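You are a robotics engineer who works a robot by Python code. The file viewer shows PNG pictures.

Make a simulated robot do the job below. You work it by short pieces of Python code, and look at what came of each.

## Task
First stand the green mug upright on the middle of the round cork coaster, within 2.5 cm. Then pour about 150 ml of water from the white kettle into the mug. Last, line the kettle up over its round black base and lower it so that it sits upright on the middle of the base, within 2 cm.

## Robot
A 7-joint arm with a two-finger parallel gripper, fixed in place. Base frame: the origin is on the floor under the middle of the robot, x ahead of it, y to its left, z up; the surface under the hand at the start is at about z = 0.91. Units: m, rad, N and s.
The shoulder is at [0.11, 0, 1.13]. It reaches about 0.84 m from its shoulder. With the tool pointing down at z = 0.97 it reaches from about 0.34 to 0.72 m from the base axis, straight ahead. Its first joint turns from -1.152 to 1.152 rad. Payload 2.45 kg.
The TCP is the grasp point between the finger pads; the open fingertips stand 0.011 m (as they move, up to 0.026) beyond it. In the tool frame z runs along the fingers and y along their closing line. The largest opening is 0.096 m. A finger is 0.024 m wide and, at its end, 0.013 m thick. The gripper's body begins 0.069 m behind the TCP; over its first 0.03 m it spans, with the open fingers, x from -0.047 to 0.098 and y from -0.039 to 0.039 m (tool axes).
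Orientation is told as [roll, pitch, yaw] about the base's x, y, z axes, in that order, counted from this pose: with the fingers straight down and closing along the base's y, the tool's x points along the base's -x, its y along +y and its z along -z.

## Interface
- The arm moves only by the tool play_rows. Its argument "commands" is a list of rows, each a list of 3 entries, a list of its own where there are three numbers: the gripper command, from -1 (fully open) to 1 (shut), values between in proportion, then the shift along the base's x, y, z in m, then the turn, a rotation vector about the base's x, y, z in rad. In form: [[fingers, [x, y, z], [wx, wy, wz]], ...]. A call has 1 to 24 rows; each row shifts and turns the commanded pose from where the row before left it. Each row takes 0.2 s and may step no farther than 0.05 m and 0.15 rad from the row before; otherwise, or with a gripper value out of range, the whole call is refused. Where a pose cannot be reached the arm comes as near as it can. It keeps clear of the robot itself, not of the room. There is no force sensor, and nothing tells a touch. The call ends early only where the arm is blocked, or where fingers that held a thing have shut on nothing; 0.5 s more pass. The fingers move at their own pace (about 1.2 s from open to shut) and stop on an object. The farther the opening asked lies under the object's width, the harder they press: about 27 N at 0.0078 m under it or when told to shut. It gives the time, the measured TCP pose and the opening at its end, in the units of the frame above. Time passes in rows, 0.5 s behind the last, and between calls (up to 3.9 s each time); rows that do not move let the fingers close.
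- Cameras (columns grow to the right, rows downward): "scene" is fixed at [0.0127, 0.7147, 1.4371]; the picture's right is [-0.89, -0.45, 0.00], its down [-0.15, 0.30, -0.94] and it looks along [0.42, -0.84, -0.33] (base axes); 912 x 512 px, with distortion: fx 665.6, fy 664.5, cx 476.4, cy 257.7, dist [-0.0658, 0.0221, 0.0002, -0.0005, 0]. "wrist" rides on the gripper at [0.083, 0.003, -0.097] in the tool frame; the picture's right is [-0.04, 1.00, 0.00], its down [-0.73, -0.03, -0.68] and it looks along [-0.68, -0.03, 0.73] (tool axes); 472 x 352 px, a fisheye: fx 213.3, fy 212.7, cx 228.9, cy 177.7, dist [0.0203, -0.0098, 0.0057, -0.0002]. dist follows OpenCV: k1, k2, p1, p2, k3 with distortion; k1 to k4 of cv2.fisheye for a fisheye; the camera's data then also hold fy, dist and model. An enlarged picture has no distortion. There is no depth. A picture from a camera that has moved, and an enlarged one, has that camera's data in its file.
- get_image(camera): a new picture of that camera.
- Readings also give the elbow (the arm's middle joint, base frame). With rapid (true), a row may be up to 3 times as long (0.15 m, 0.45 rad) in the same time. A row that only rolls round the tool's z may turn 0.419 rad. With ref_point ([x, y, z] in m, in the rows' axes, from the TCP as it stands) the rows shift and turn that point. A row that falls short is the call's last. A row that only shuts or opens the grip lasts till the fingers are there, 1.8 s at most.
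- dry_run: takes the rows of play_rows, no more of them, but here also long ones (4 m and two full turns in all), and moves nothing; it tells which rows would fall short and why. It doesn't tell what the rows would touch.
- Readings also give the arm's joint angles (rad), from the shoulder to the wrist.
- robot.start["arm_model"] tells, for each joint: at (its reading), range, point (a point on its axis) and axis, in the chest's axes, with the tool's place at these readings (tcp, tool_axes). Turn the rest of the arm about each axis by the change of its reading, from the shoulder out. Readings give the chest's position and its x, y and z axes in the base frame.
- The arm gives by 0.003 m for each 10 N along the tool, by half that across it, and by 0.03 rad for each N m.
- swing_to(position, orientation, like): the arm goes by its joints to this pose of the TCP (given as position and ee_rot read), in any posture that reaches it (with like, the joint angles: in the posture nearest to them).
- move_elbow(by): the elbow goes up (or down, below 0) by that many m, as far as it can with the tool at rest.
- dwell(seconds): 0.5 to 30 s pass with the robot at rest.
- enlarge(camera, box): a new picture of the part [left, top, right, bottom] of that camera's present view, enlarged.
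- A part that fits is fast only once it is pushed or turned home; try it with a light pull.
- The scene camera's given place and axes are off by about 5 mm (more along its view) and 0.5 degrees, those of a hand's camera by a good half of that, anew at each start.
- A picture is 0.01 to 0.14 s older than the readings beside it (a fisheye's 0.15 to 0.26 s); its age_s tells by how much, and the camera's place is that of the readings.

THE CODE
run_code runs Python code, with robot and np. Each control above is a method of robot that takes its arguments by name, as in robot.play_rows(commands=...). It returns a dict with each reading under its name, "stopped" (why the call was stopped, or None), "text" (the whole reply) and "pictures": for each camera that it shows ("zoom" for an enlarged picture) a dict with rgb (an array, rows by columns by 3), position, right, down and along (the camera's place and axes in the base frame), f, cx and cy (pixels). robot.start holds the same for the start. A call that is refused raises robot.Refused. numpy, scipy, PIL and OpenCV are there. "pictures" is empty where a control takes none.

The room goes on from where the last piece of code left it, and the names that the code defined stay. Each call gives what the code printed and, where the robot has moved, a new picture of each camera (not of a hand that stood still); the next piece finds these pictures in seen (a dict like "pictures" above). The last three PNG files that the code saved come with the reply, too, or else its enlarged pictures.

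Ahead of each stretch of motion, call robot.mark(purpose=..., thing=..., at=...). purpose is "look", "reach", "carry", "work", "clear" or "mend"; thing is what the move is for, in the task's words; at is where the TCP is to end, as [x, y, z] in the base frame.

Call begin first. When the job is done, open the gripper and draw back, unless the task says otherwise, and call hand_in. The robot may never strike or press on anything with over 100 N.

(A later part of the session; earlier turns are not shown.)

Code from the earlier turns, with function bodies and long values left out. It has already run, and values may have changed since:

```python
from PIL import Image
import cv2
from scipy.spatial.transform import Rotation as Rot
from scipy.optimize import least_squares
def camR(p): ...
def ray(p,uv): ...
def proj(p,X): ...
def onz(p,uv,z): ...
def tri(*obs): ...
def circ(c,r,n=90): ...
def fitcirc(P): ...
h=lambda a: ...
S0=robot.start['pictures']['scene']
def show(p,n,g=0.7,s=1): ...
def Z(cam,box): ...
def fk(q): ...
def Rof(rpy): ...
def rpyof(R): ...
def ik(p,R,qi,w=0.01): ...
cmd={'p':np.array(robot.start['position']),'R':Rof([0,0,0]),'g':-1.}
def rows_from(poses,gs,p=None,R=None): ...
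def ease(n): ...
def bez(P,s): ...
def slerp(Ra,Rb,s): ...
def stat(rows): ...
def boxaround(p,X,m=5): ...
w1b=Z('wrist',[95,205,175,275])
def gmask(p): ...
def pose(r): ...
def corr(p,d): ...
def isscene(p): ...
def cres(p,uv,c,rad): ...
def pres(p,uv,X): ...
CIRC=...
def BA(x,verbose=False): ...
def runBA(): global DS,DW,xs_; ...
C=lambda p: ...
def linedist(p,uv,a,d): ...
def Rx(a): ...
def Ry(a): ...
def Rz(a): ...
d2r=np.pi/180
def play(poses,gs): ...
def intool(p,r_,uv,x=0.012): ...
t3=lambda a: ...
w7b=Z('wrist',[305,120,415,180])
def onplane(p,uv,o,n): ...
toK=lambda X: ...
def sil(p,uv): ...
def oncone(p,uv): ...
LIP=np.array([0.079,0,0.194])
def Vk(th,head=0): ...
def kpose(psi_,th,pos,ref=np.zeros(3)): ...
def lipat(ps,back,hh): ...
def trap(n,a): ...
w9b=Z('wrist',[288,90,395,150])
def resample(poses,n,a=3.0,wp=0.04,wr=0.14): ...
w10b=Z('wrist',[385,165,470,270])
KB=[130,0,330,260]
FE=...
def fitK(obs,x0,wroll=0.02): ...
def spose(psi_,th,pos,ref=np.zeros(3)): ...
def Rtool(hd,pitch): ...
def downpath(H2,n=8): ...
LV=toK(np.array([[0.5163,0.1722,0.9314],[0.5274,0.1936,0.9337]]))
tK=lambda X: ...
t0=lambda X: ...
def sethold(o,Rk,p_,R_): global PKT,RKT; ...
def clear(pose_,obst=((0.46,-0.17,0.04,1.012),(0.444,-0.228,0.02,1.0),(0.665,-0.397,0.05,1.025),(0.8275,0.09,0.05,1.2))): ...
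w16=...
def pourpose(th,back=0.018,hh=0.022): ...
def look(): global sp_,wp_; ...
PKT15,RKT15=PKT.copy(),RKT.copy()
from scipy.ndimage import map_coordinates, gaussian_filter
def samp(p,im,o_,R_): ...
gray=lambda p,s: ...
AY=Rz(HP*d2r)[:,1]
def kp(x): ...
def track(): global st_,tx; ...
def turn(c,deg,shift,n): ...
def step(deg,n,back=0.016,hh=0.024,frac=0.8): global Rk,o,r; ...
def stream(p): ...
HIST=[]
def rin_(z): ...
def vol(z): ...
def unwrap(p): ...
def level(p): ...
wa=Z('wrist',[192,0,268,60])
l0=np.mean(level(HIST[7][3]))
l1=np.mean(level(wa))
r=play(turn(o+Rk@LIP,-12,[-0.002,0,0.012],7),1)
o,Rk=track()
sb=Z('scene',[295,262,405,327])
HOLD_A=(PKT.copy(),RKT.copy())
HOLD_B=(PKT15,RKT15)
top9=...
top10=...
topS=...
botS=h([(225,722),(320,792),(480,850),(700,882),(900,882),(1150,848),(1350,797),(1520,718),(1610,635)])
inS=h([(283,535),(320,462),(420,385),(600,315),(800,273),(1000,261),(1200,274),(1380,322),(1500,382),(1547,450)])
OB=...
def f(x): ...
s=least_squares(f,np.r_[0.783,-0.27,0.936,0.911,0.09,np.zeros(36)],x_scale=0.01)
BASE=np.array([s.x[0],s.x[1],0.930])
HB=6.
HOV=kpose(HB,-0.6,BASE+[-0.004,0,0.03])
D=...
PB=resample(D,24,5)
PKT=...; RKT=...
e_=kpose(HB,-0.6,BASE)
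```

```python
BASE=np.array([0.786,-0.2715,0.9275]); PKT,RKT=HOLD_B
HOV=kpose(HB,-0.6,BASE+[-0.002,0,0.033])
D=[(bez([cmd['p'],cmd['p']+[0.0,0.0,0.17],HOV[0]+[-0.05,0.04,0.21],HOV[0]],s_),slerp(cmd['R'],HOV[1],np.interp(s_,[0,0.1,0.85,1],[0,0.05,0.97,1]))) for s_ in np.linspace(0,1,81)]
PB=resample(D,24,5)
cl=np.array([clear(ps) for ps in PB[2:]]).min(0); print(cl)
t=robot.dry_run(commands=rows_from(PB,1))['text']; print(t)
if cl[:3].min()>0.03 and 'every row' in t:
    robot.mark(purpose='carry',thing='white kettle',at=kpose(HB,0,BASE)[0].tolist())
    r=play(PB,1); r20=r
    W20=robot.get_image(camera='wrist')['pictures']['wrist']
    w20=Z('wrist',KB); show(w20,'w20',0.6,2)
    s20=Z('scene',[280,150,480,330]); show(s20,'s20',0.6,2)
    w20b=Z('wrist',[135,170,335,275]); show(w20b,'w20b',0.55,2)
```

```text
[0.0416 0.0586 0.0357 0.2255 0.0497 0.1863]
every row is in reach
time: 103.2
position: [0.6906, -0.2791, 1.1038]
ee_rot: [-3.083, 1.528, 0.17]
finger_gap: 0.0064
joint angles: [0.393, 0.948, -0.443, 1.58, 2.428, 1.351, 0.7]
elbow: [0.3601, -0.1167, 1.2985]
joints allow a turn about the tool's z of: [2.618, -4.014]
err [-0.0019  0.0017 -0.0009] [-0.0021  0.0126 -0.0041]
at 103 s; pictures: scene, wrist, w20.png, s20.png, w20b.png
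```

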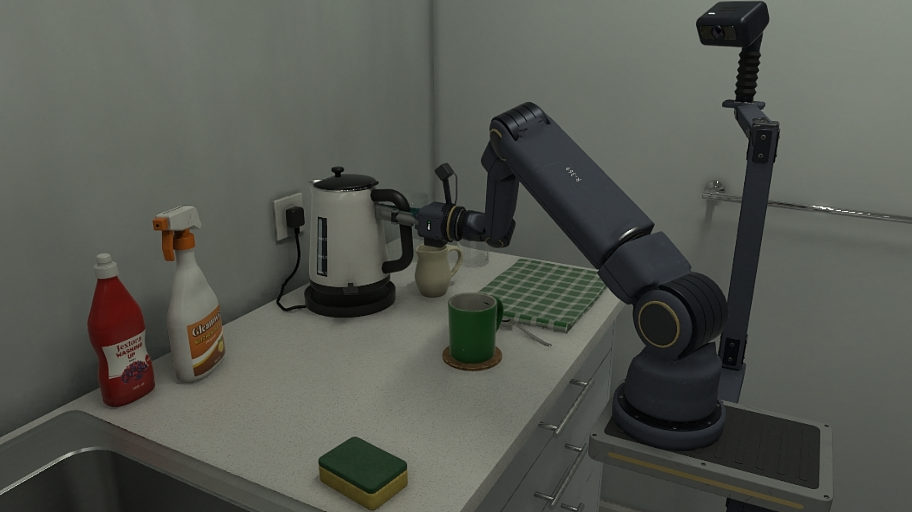

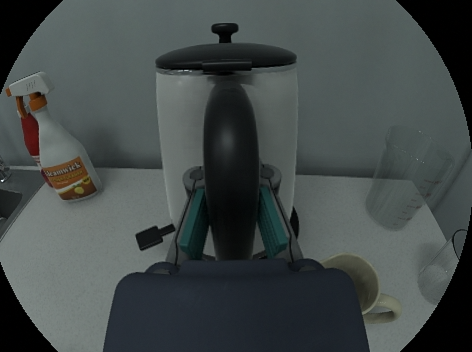

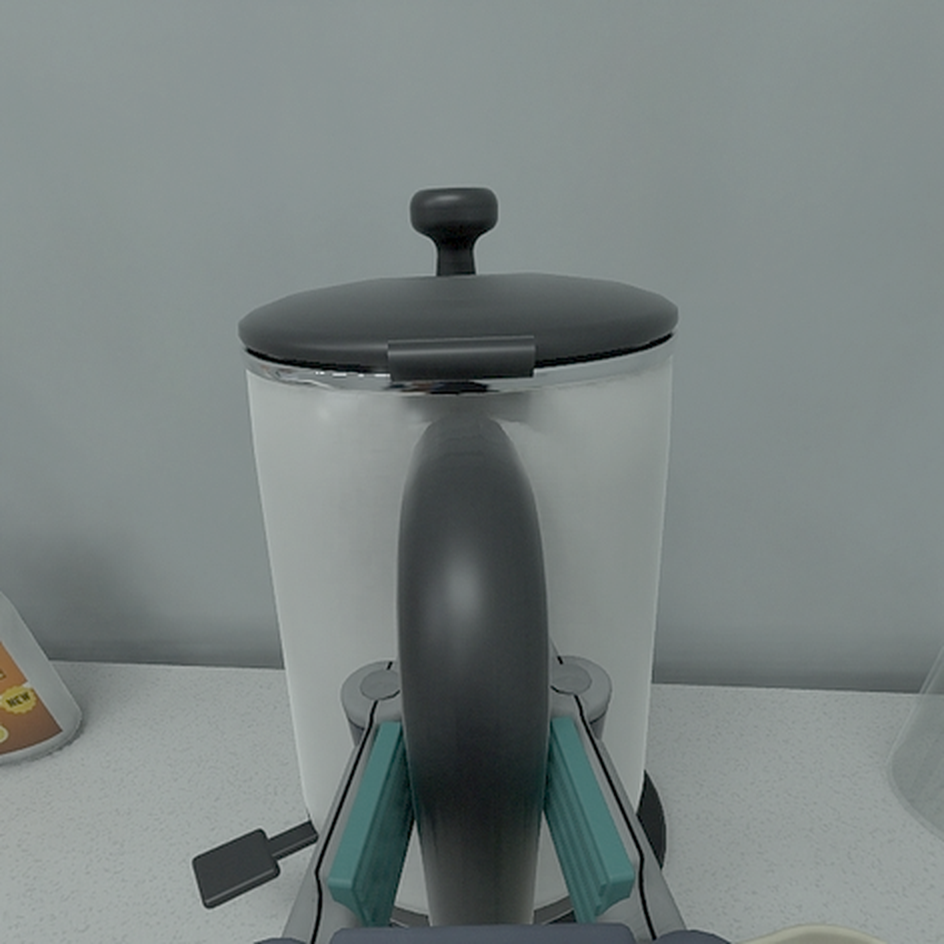

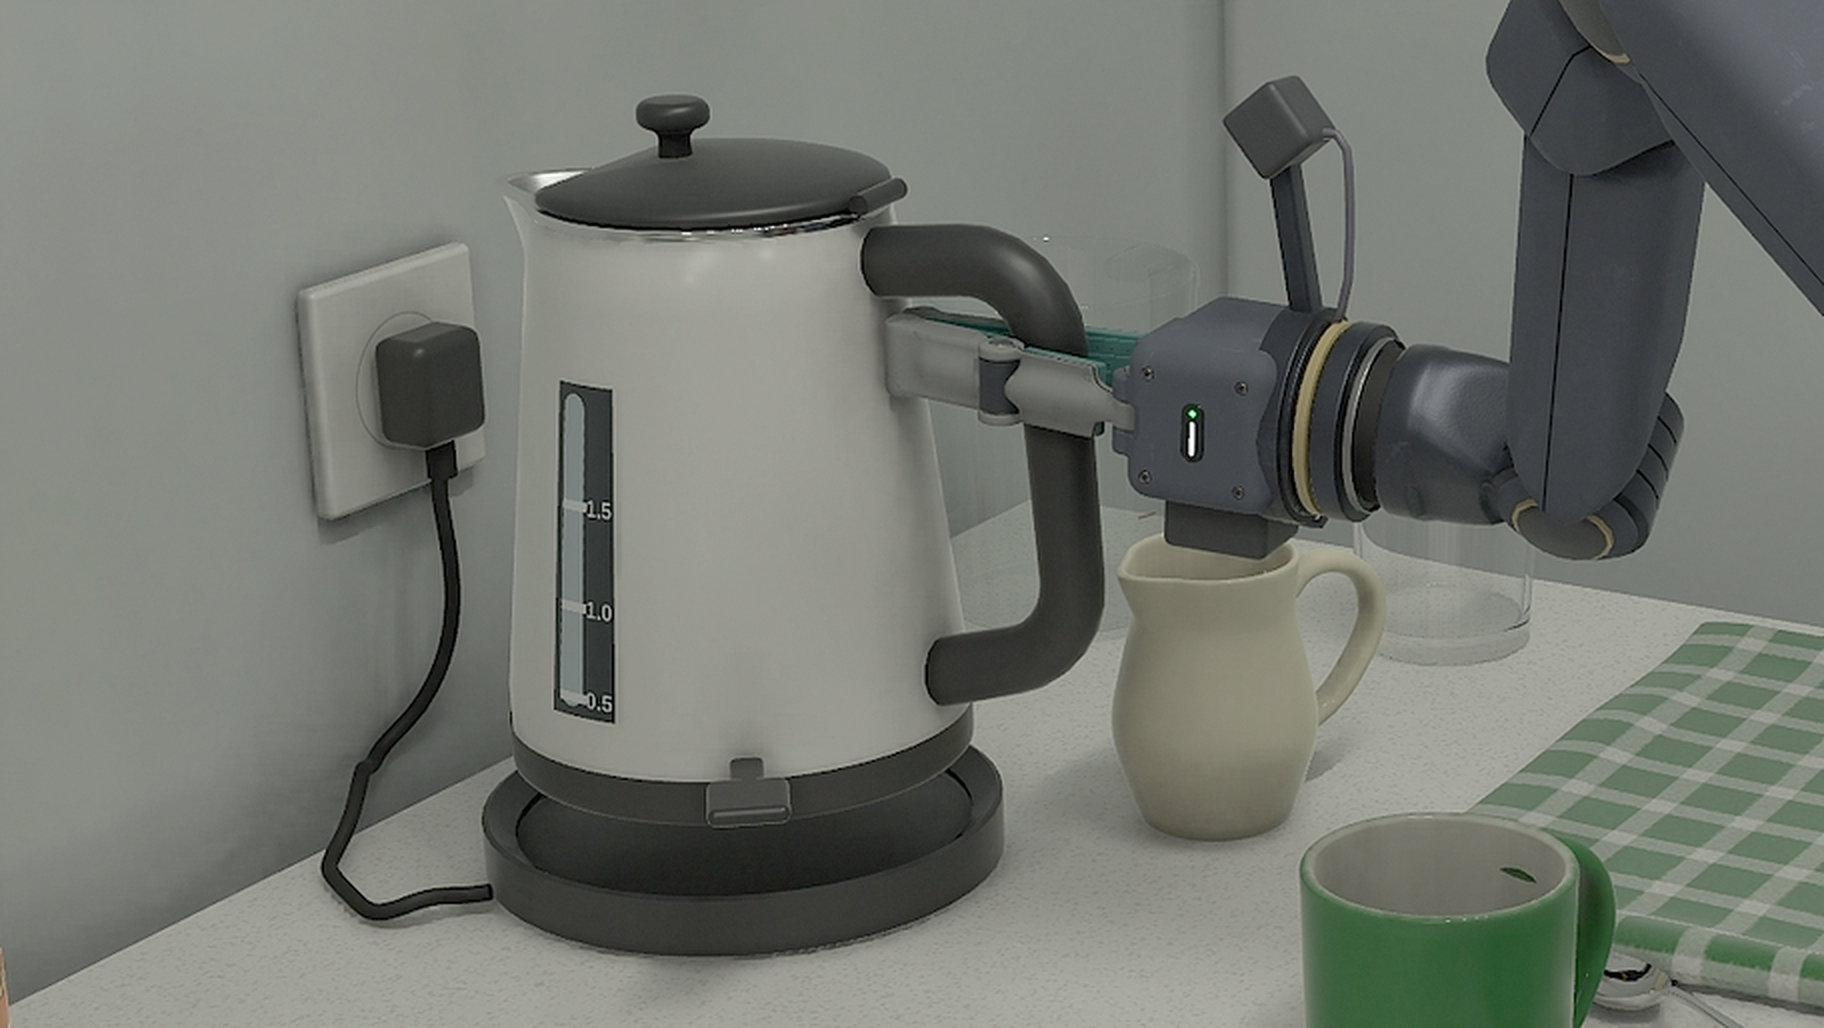

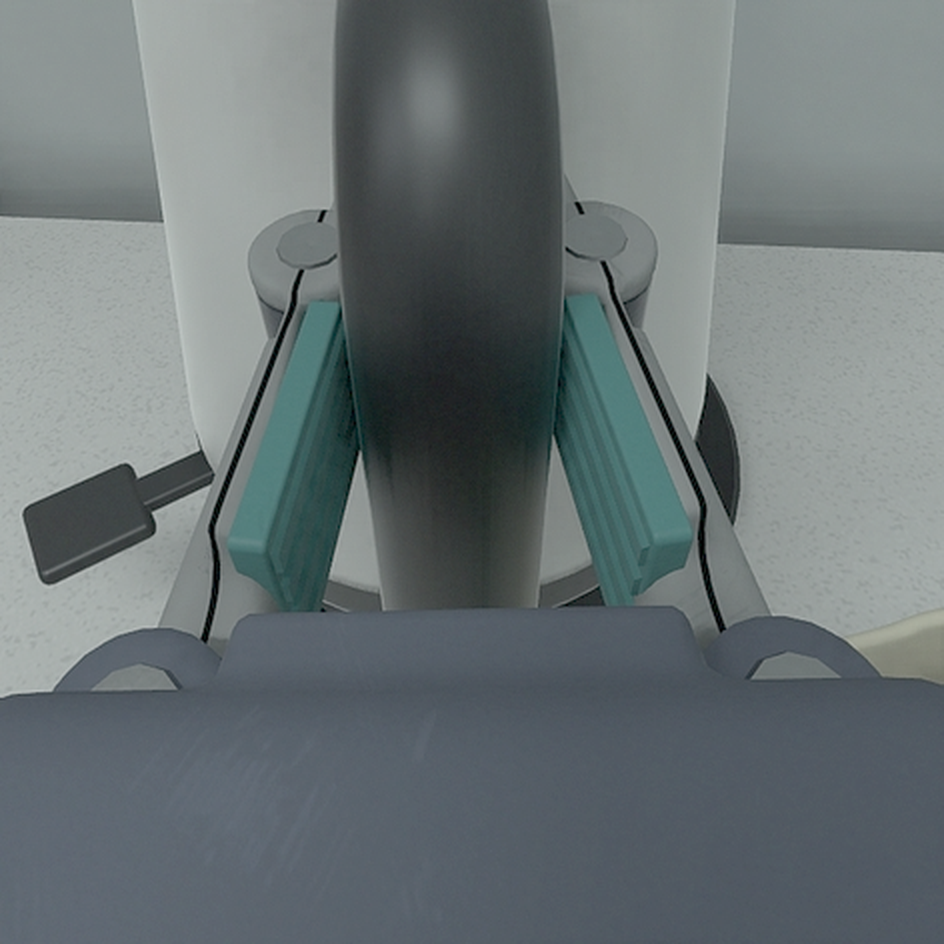

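```python
FE['l1']=LV[0]; FE['l2']=LV[1]
o,Rk=fitK([(s20,'g_tl',h((560,380))),(s20,'g_tr',h((613,389))),(s20,'g_bl',h((554,710))),(s20,'g_br',h((615,724))),(s20,'knob',h((673,112))),(s20,'hl',h((858,204))),
 (w20,'knob',h((454,213))),(w20,'hl',h((388,361))),(w20,'hr',h((535,356))),(w20b,'l1',h((45,582))),(w20b,'l2',h((23,508)))],np.r_[BASE,HB*d2r,0.,0],0)
be=h([(710,376),(728,415),(739,460),(741,490),(734,524)])
X=onz(C(w20b),be,0.9335); print(X,np.linalg.norm(X[:,:2]-BASE[:2],axis=1),(X-o)@Rk)
kb=h([(516,765),(550,796),(620,817),(690,825),(820,814),(890,796),(945,770),(970,742)])
for z in (o[2]-0.002,o[2],o[2]+0.002): print(z,fitcirc(onz(C(s20),kb,z+0.001)))
def overlay(p,curves,n):
    a=cv2.resize((255*(p['rgb']/255.)**0.55).astype(np.uint8),None,fx=2,fy=2,interpolation=cv2.INTER_CUBIC)
    for X,c in curves:
        for u in proj(C(p),X)*2+0.5: cv2.circle(a,(int(round(u[0])),int(round(u[1]))),1,c,-1)
    Image.fromarray(a).save(n+'.png')
cv_=[(circ([BASE[0],BASE[1],0.9335],0.0903),(255,0,0)),(o+circ([0,0,0.001],0.0777)@Rk.T,(0,255,0)),(o+circ([0,0,0.016],0.078)@Rk.T,(0,128,255))]
overlay(w20b,cv_,'o1'); overlay(s20,cv_,'o2')
```

```text
origin [ 0.7778 -0.2631  0.9575] heading,tilt,roll [7.7365 0.6822 1.3612] rms 0.000396808947781254 lowest 0.9554636270575692
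[[ 0.8157 -0.3568  0.9335]
 [ 0.7976 -0.3609  0.9335]
 [ 0.7783 -0.3619  0.9335]
 [ 0.7663 -0.3608  0.9335]
 [ 0.7533 -0.3568  0.9335]] [0.0903 0.0901 0.0907 0.0914 0.0913] [[ 0.0252 -0.0985 -0.0214]
 [ 0.0068 -0.1001 -0.0216]
 [-0.0124 -0.0985 -0.0218]
 [-0.0242 -0.0958 -0.022 ]
 [-0.0365 -0.0901 -0.0223]]
0.9555222593716772 (array([ 0.7846, -0.2735]), np.float64(0.0790311374978809), np.float64(0.00035961543871770803))
0.9575222593716772 (array([ 0.7814, -0.2694]), np.float64(0.07870250294442853), np.float64(0.00035812005268557245))
0.9595222593716772 (array([ 0.7782, -0.2653]), np.float64(0.07837386839097532), np.float64(0.00035662466665340456))
at 103 s; pictures: o1.png, o2.png
```

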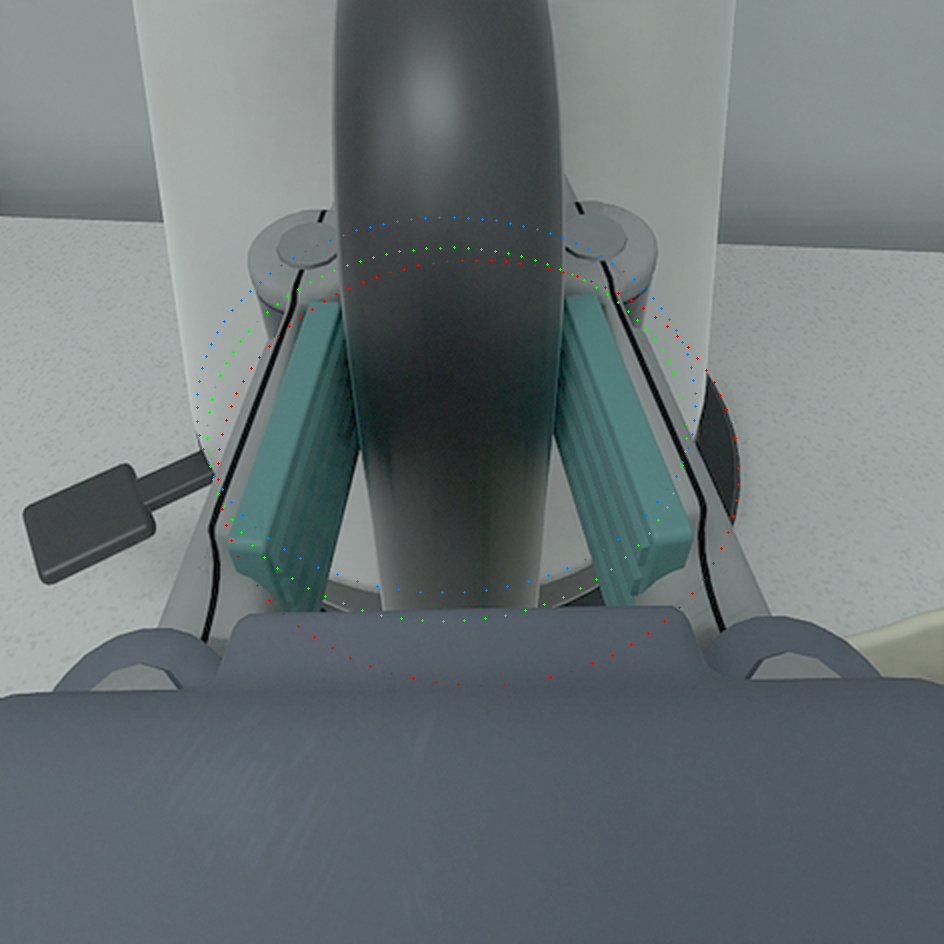

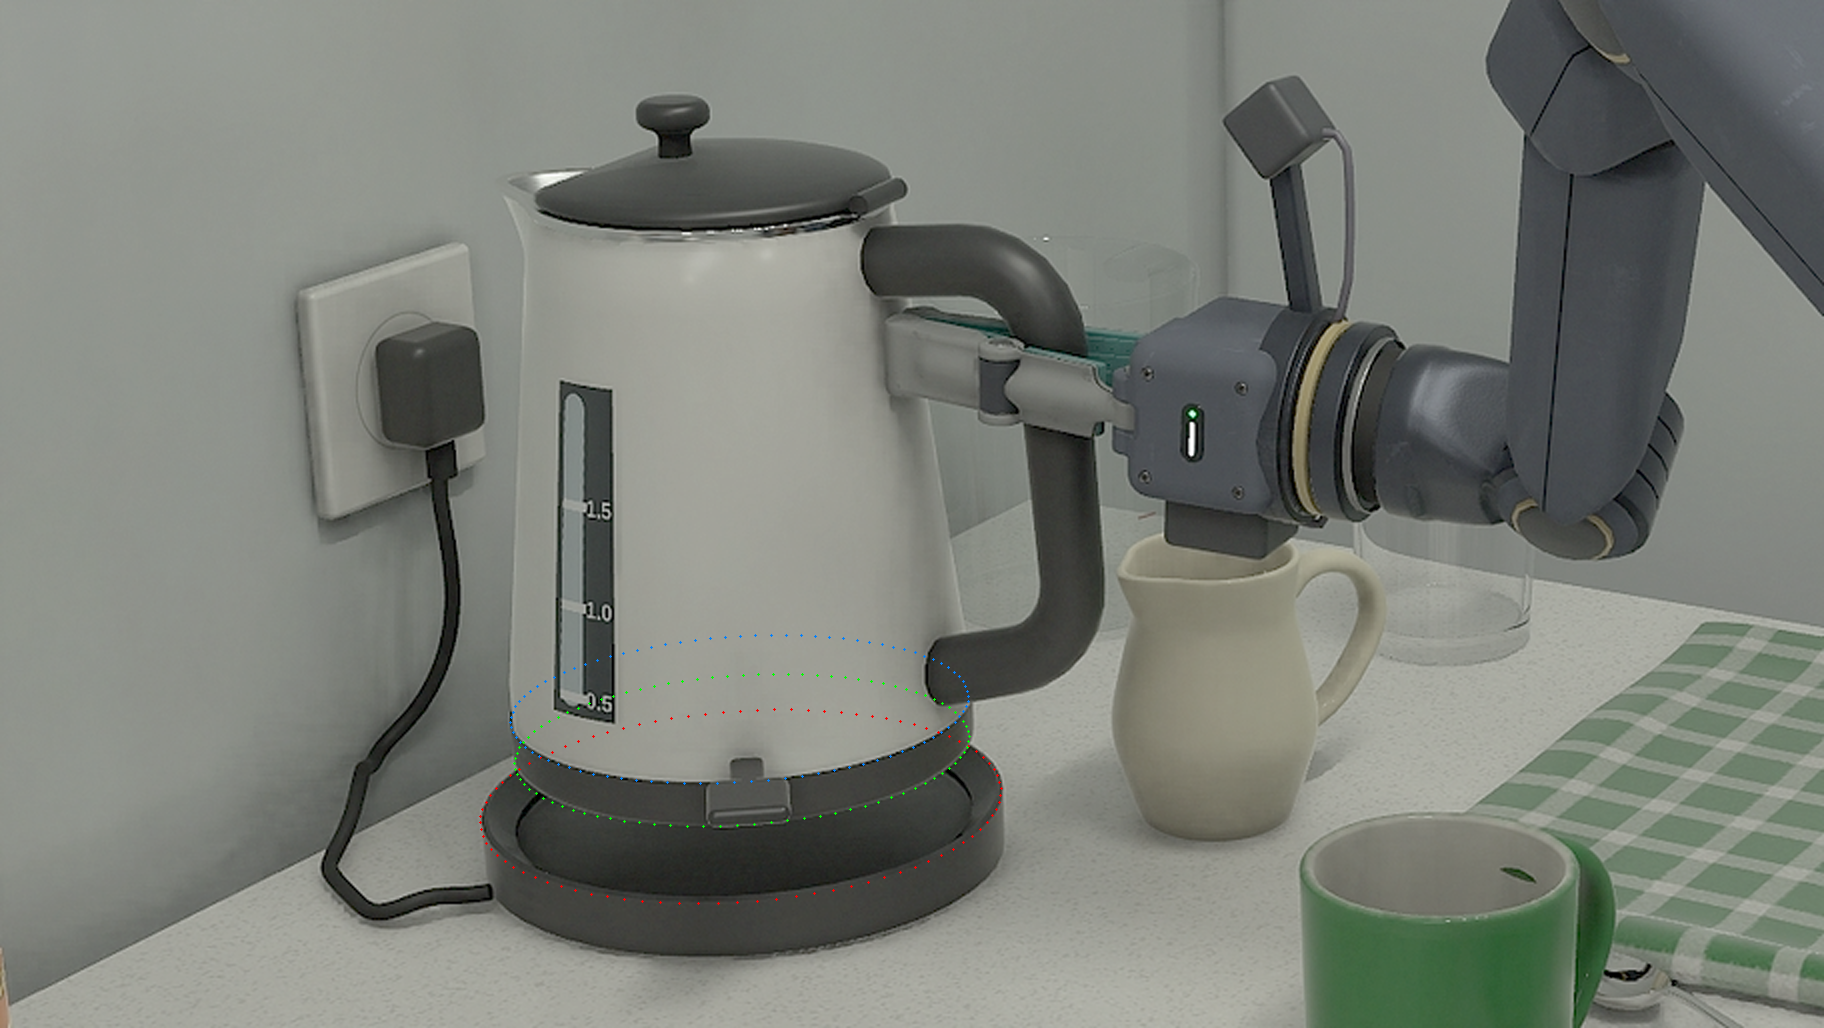

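```python
BASE=np.array([0.7852,-0.2717,0.9275])
dR=Rz(7.74*d2r)@Rk.T
P=[]
for s_ in ease(9):
    a=min(1,s_*1.7); Rs=slerp(np.eye(3),dR,a); oo=np.r_[o[:2]+a*(BASE[:2]-o[:2]),o[2]+s_*(BASE[2]-o[2])]
    P.append((oo+Rs@(cmd['p']-o),Rs@cmd['R']))
robot.mark(purpose='carry',thing='white kettle',at=P[-1][0].tolist())
r=play(P,1); r21=r
w21=Z('wrist',KB); show(w21,'w21',0.6,2)
s21=Z('scene',[280,150,480,330]); show(s21,'s21',0.6,2)
w21b=Z('wrist',[135,170,335,275]); show(w21b,'w21b',0.55,2)
```

```text
time: 106.0
position: [0.6981, -0.2861, 1.0744]
ee_rot: [2.853, 1.504, -0.176]
finger_gap: 0.0064
joint angles: [0.421, 1.042, -0.414, 1.511, 2.464, 1.382, 0.646]
elbow: [0.3686, -0.1297, 1.2719]
joints allow a turn about the tool's z of: [2.618, -4.014]
err [0.0004 0.     0.0007] [ 0.0009  0.0039 -0.0038]
at 106 s; pictures: scene, wrist, w21.png, s21.png, w21b.png
```

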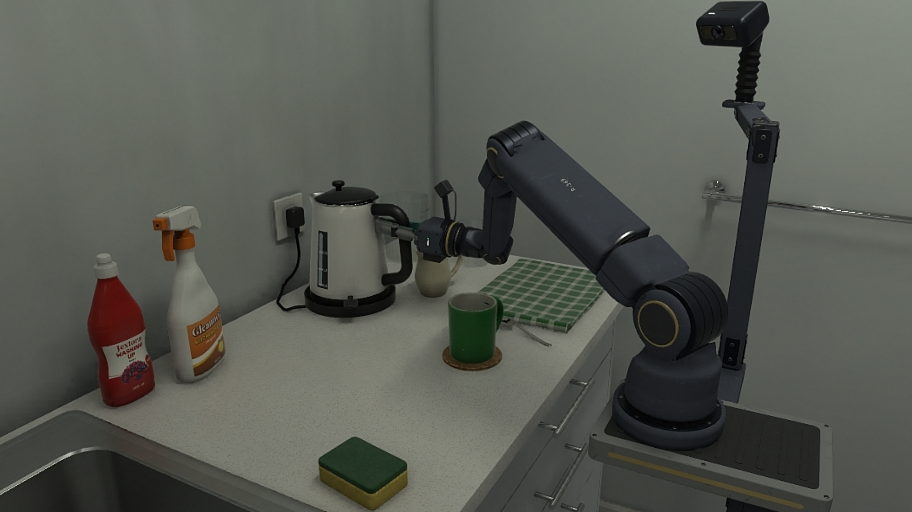

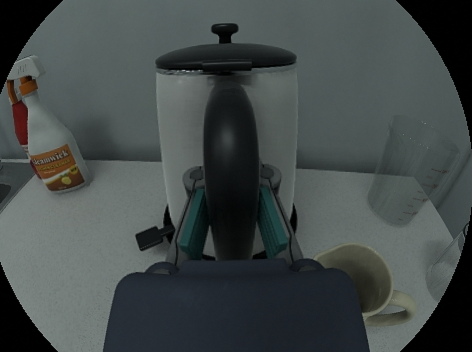

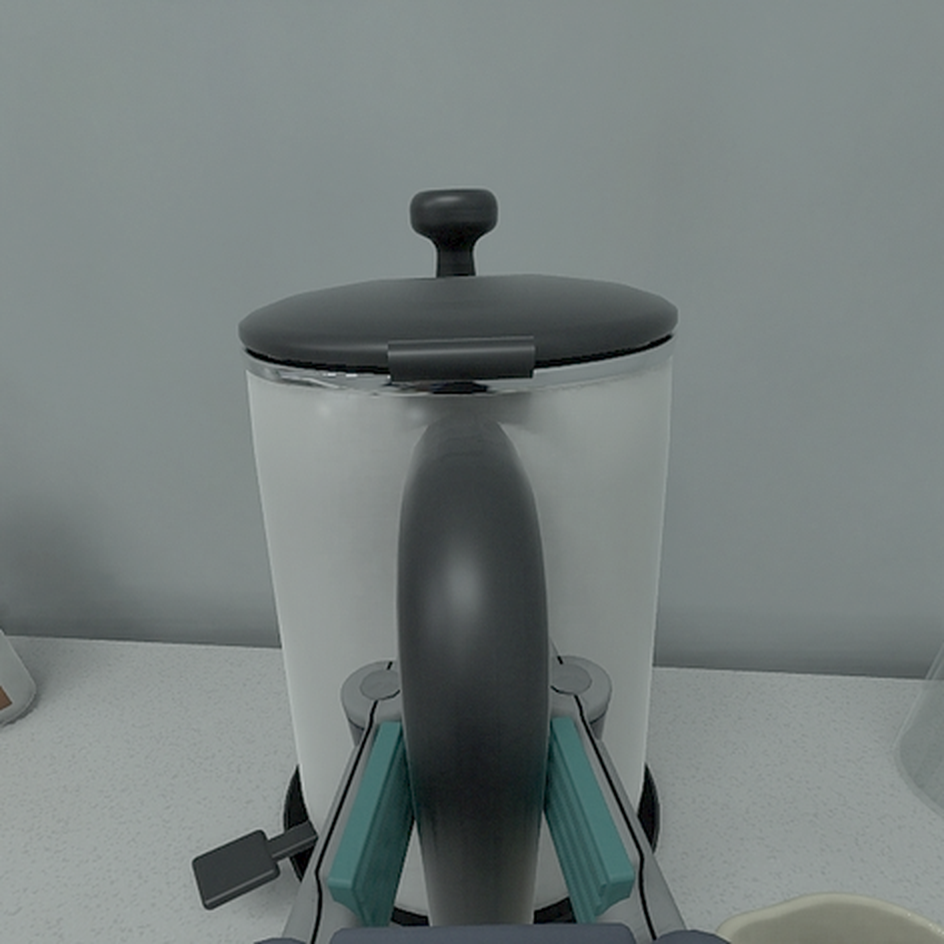

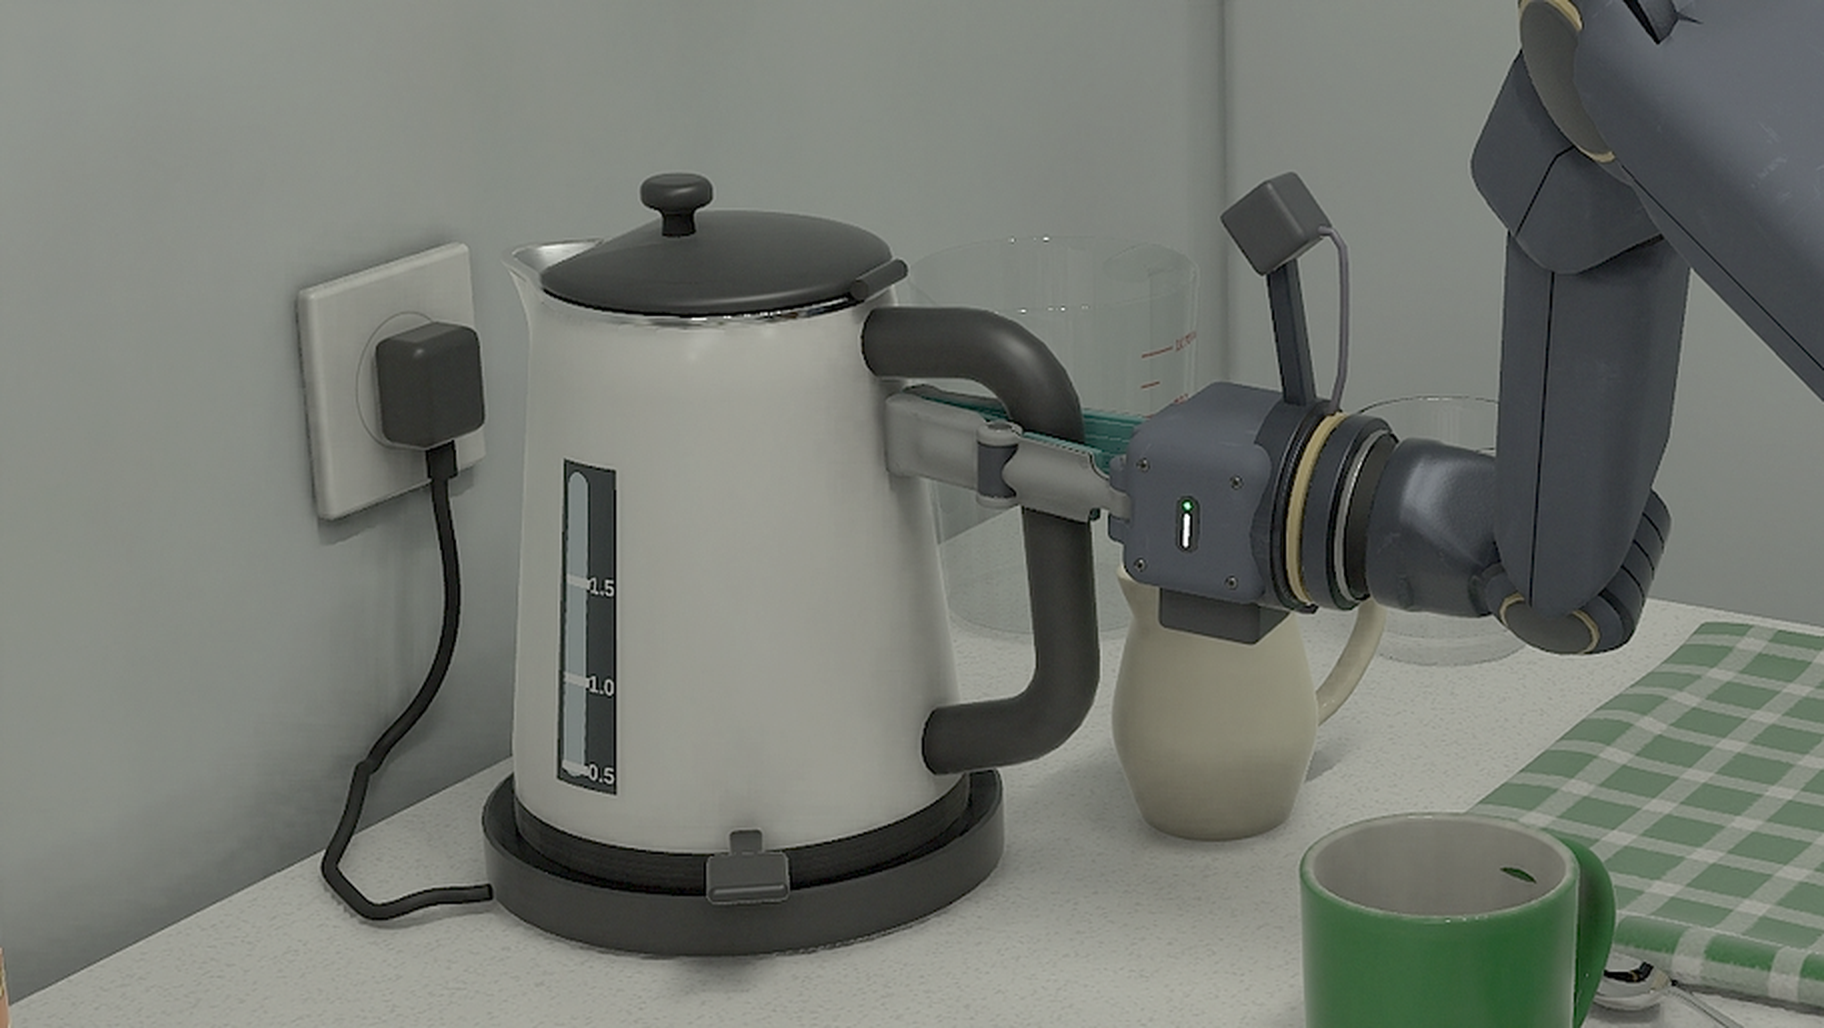

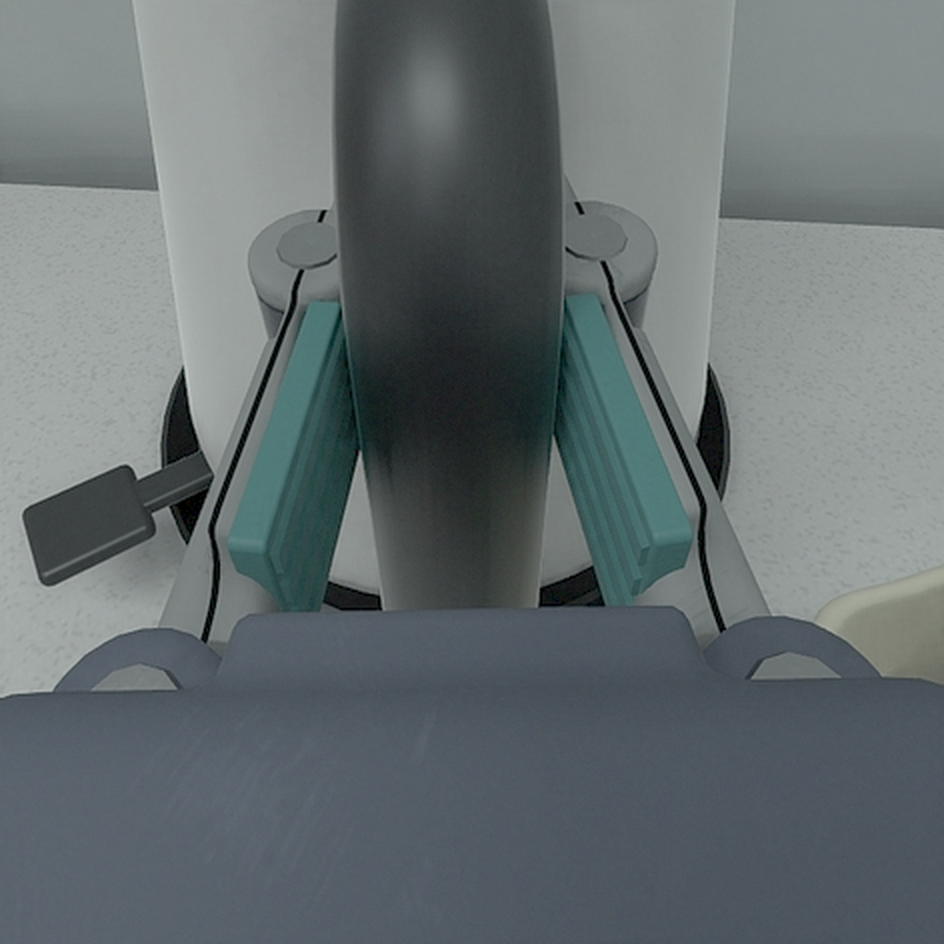

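```python
c=cmd['p']-0.03*cmd['R'][:,2]; ay=Rz(7*d2r)[:,1]
P=[(c+Rot.from_rotvec(ay*1.5*d2r*s_).as_matrix()@(cmd['p']-c)+[0,0,-0.001*s_],Rot.from_rotvec(ay*1.5*d2r*s_).as_matrix()@cmd['R']) for s_ in (0.5,1)]
p1,R1=P[-1]; fw=Rz(7*d2r)[:,0]; OUT=p1-0.13*fw+[0,0,0.10]
PO=[(bez([p1,p1-0.09*fw+[0,0,0.005],OUT],s_),Rot.from_rotvec(ay*20*d2r*s_**2).as_matrix()@R1) for s_ in ease(9)]
seq=P+[P[-1]]+PO; gs=[1,1]+[-1]*10
t=robot.dry_run(commands=rows_from(seq,gs))['text']; print(t)
if 'every row' in t:
    robot.mark(purpose='clear',thing='white kettle',at=OUT.tolist())
    r=play(seq,gs)
    SE=robot.get_image(camera='scene')['pictures']['scene']
    s22=Z('scene',[285,170,530,380]); show(s22,'s22',0.6,2)
    w22=Z('wrist',[165,20,300,170]); show(w22,'w22',0.55,2)
    Image.fromarray(((S0['rgb'].astype(float)+SE['rgb'])/2*1.4).clip(0,255).astype(np.uint8)[160:,60:660]).resize((1500,880)).save('blend.png')
```

```text
every row is in reach
time: 110.7
position: [0.5695, -0.3015, 1.1721]
ee_rot: [0.08, 1.264, -2.943]
finger_gap: 0.0955
joint angles: [0.353, 0.56, -0.735, 1.82, 1.873, 1.258, 0.963]
elbow: [0.2834, -0.0837, 1.3893]
joints allow a turn about the tool's z of: [2.094, -4.538]
err [0.0007 0.0005 0.0002] [-0.0027 -0.0019 -0.0013]
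at 111 s; pictures: scene, wrist, s22.png, w22.png, blend.png
```

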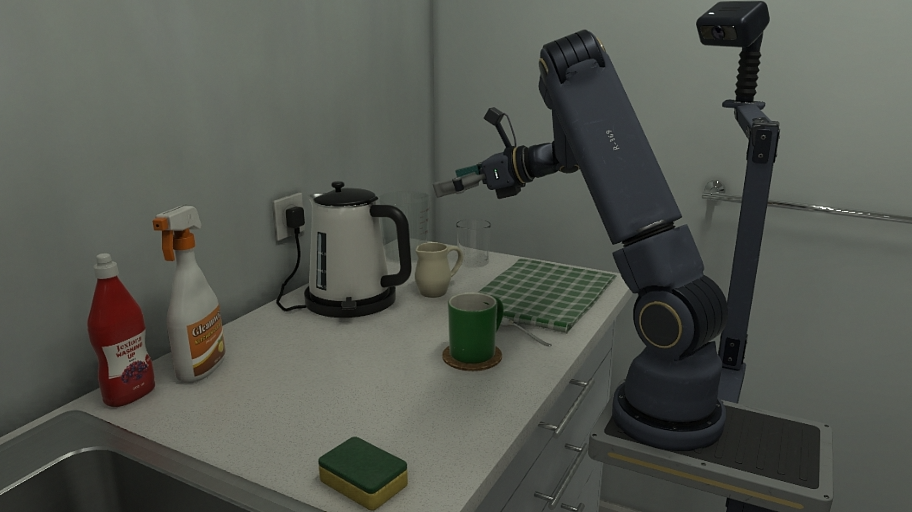

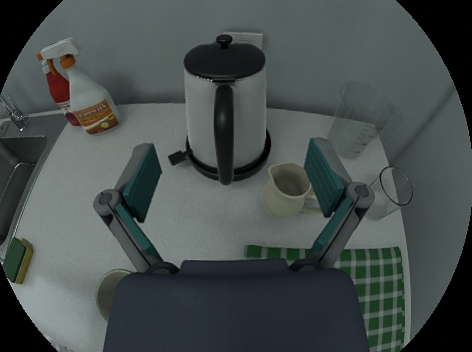

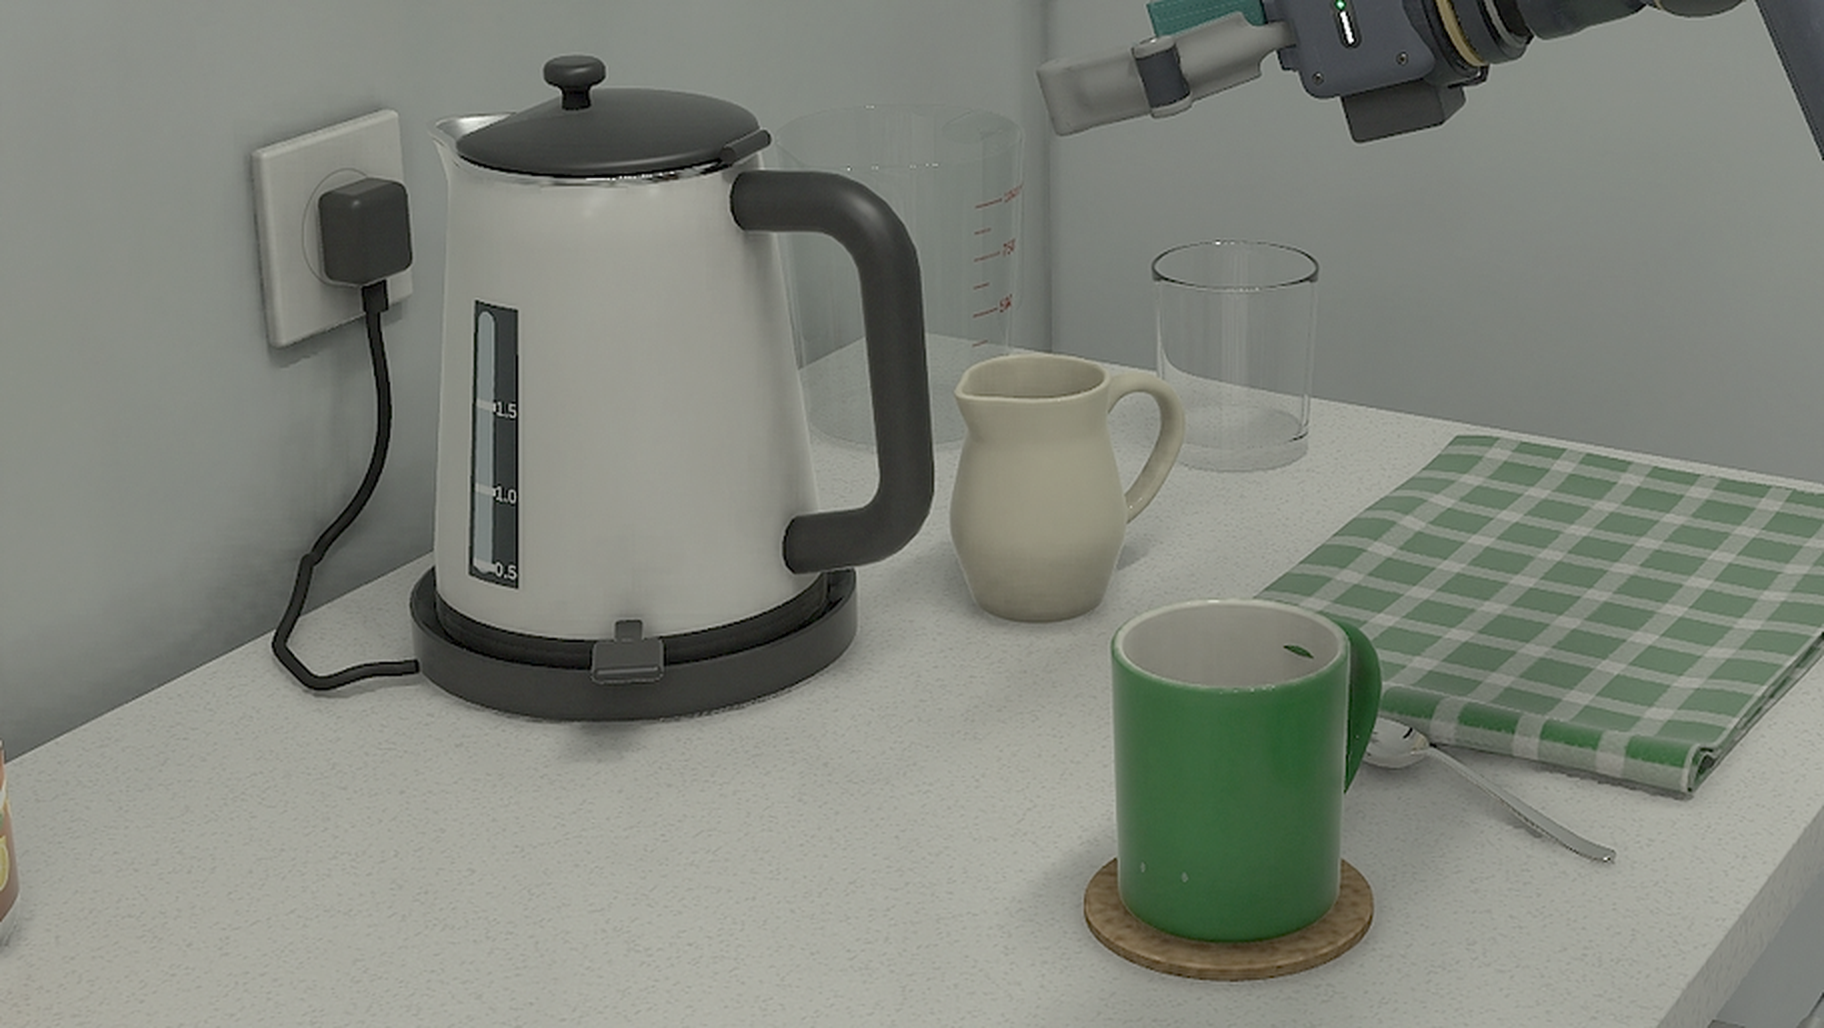

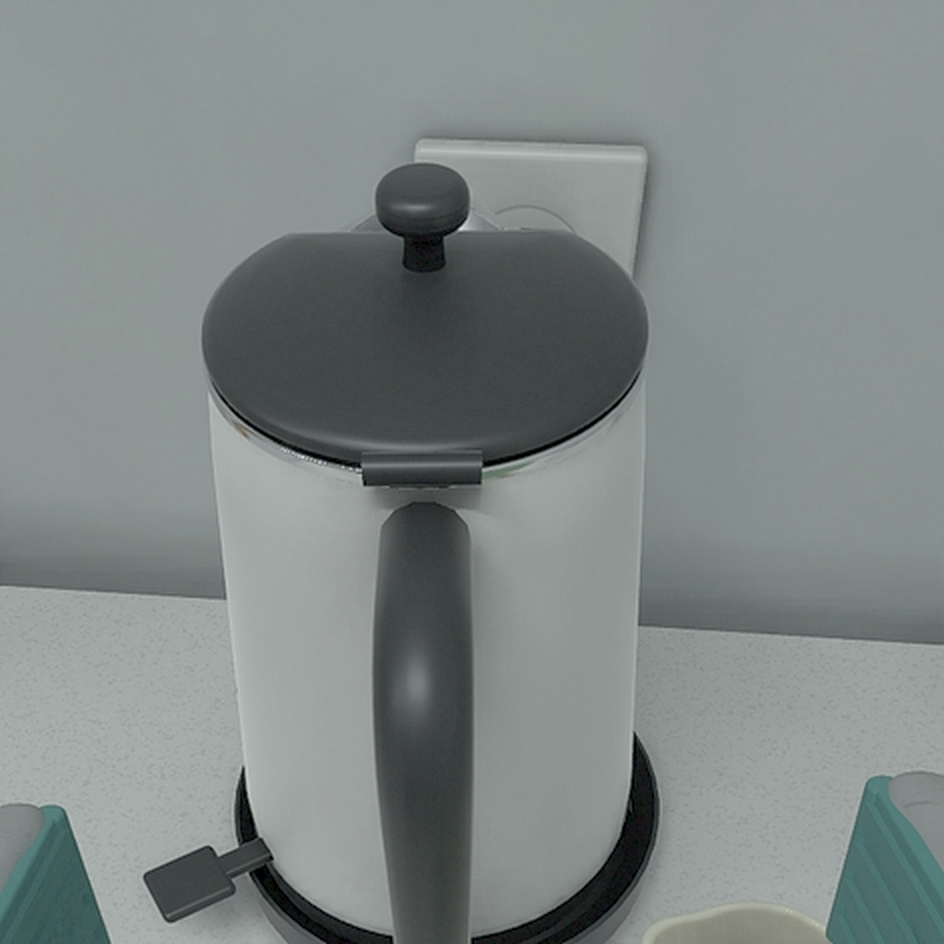

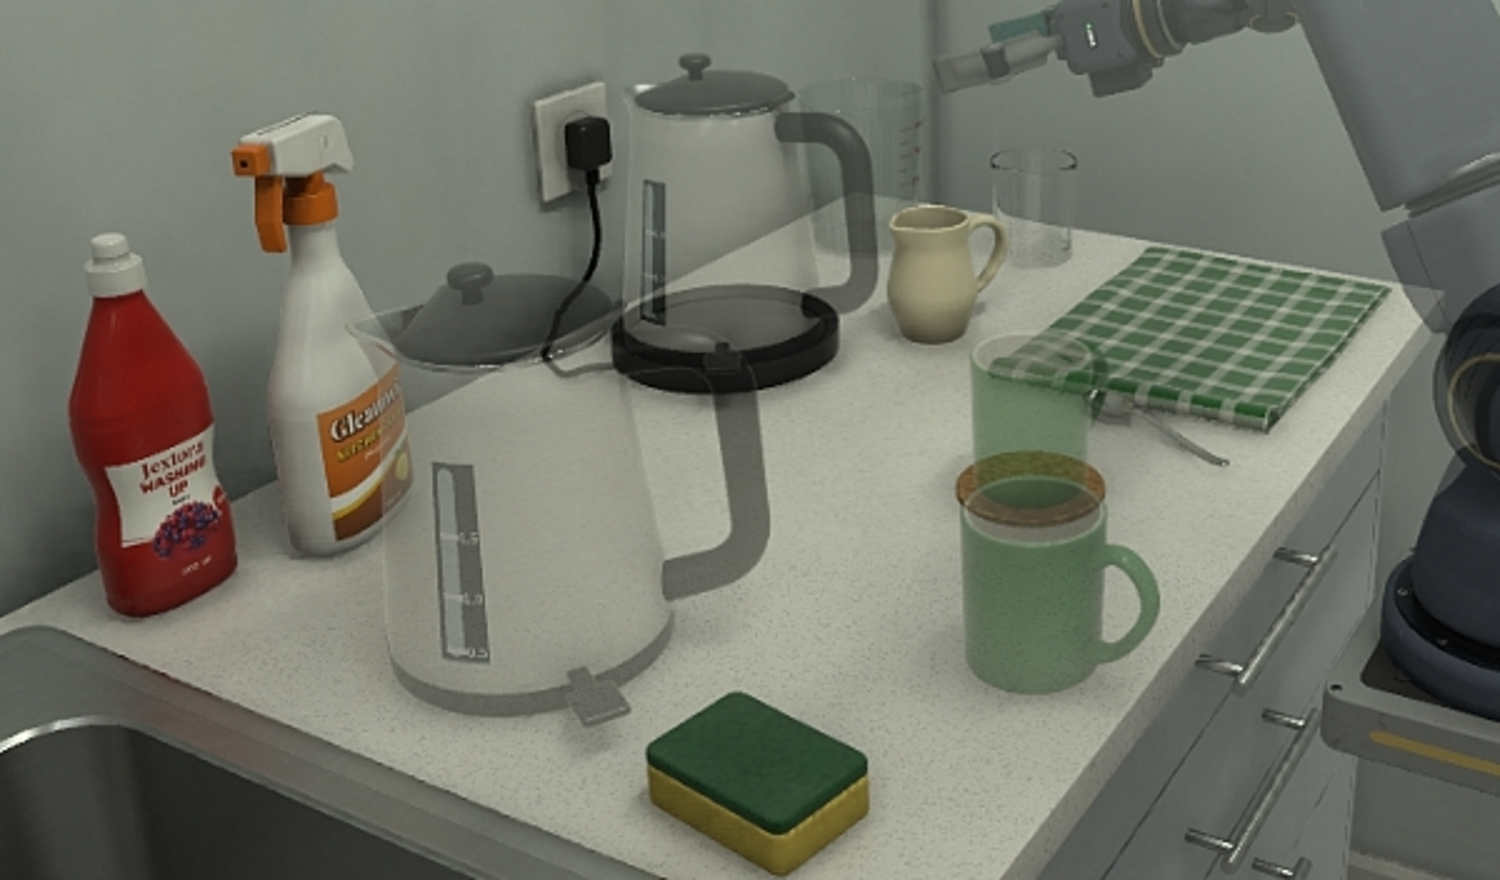

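```python
o,Rk=fitK([(s22,'g_tl',h((475,301))),(s22,'g_tr',h((518,310))),(s22,'g_bl',h((469,574))),(s22,'g_br',h((519,588))),(s22,'knob',h((574,71))),(s22,'hl',h((728,158))),
 (w22,'knob',h((422,200))),(w22,'hl',h((362,469))),(w22,'hr',h((482,467))),(w22,'l1',h((167,920))),(w22,'l2',h((143,876)))],np.r_[BASE,HB*d2r,0.,0],0)
print('kettle offset',o-BASE)
sf=Z('scene',[425,280,535,385]); show(sf,'sf',0.7,2)
```

```text
origin [ 0.7845 -0.2681  0.9277] heading,tilt,roll [ 5.6431 -0.2304  0.3611] rms 0.00047369293031310043 lowest 0.9271442778702513
kettle offset [-0.0007  0.0036  0.0002]
at 111 s; pictures: sf.png
```

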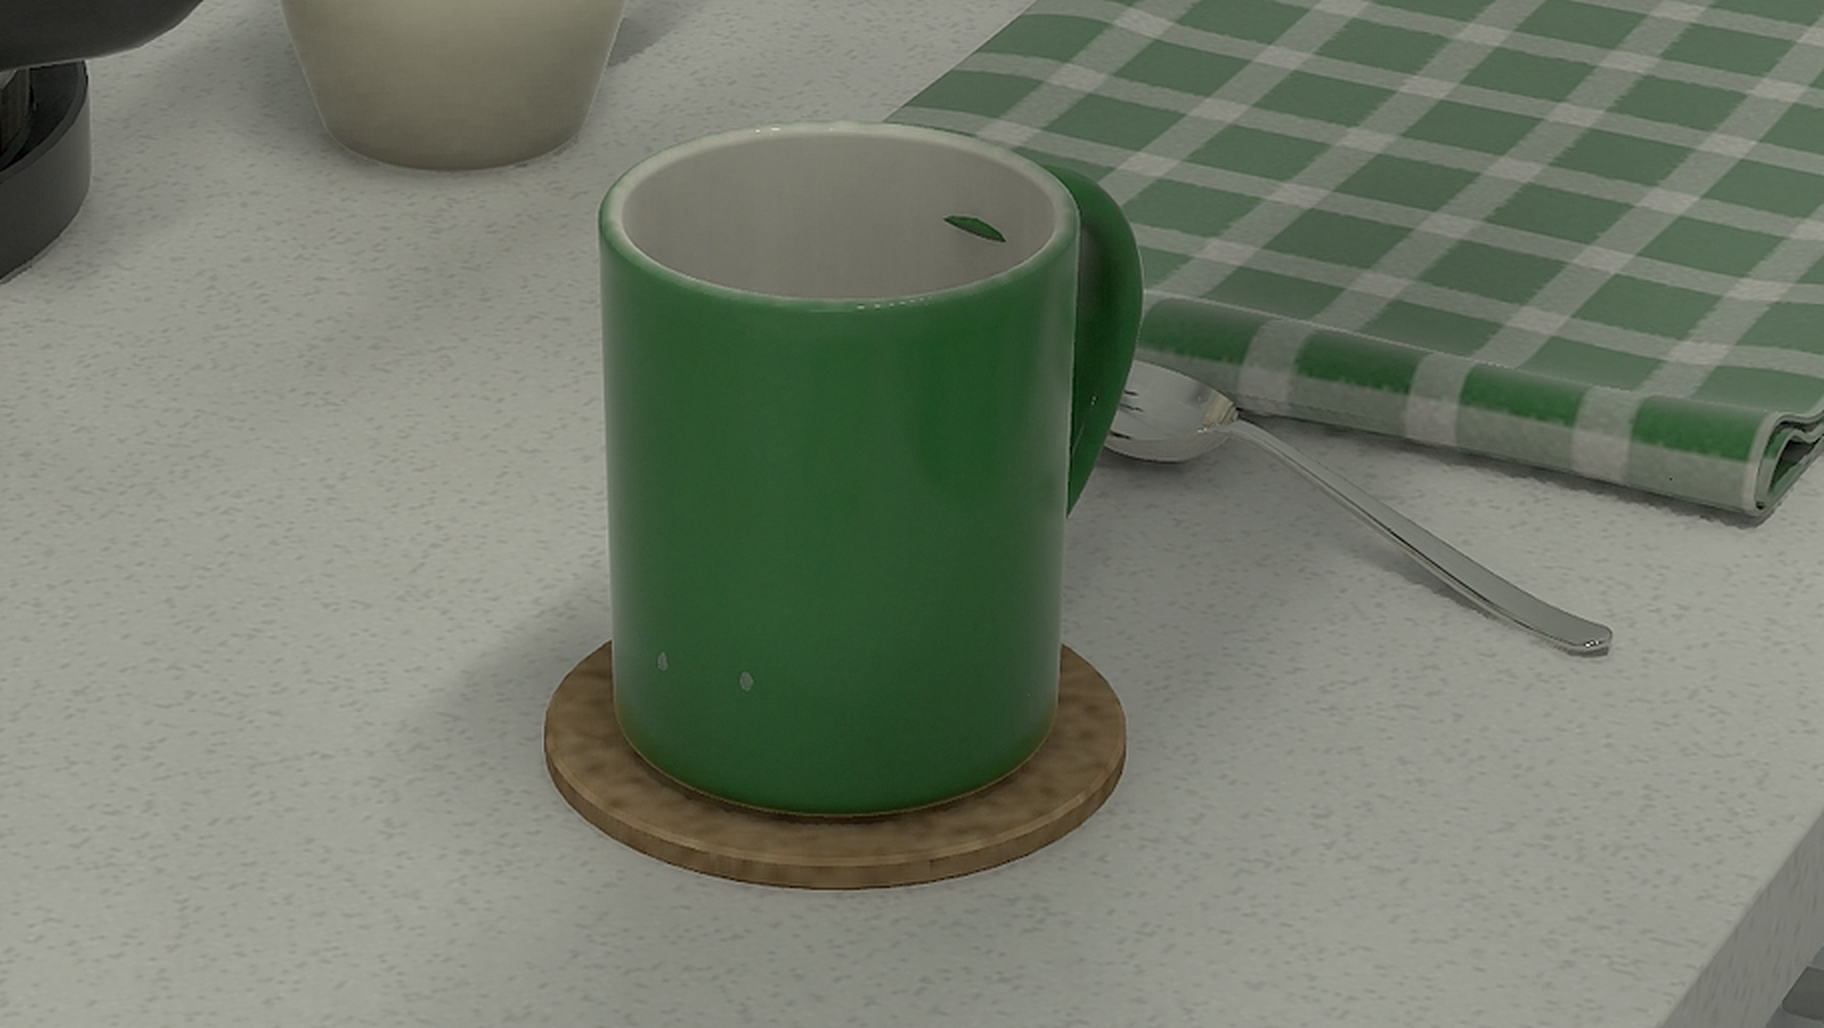

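Request:
hand_in()

```text
Handed in.
```

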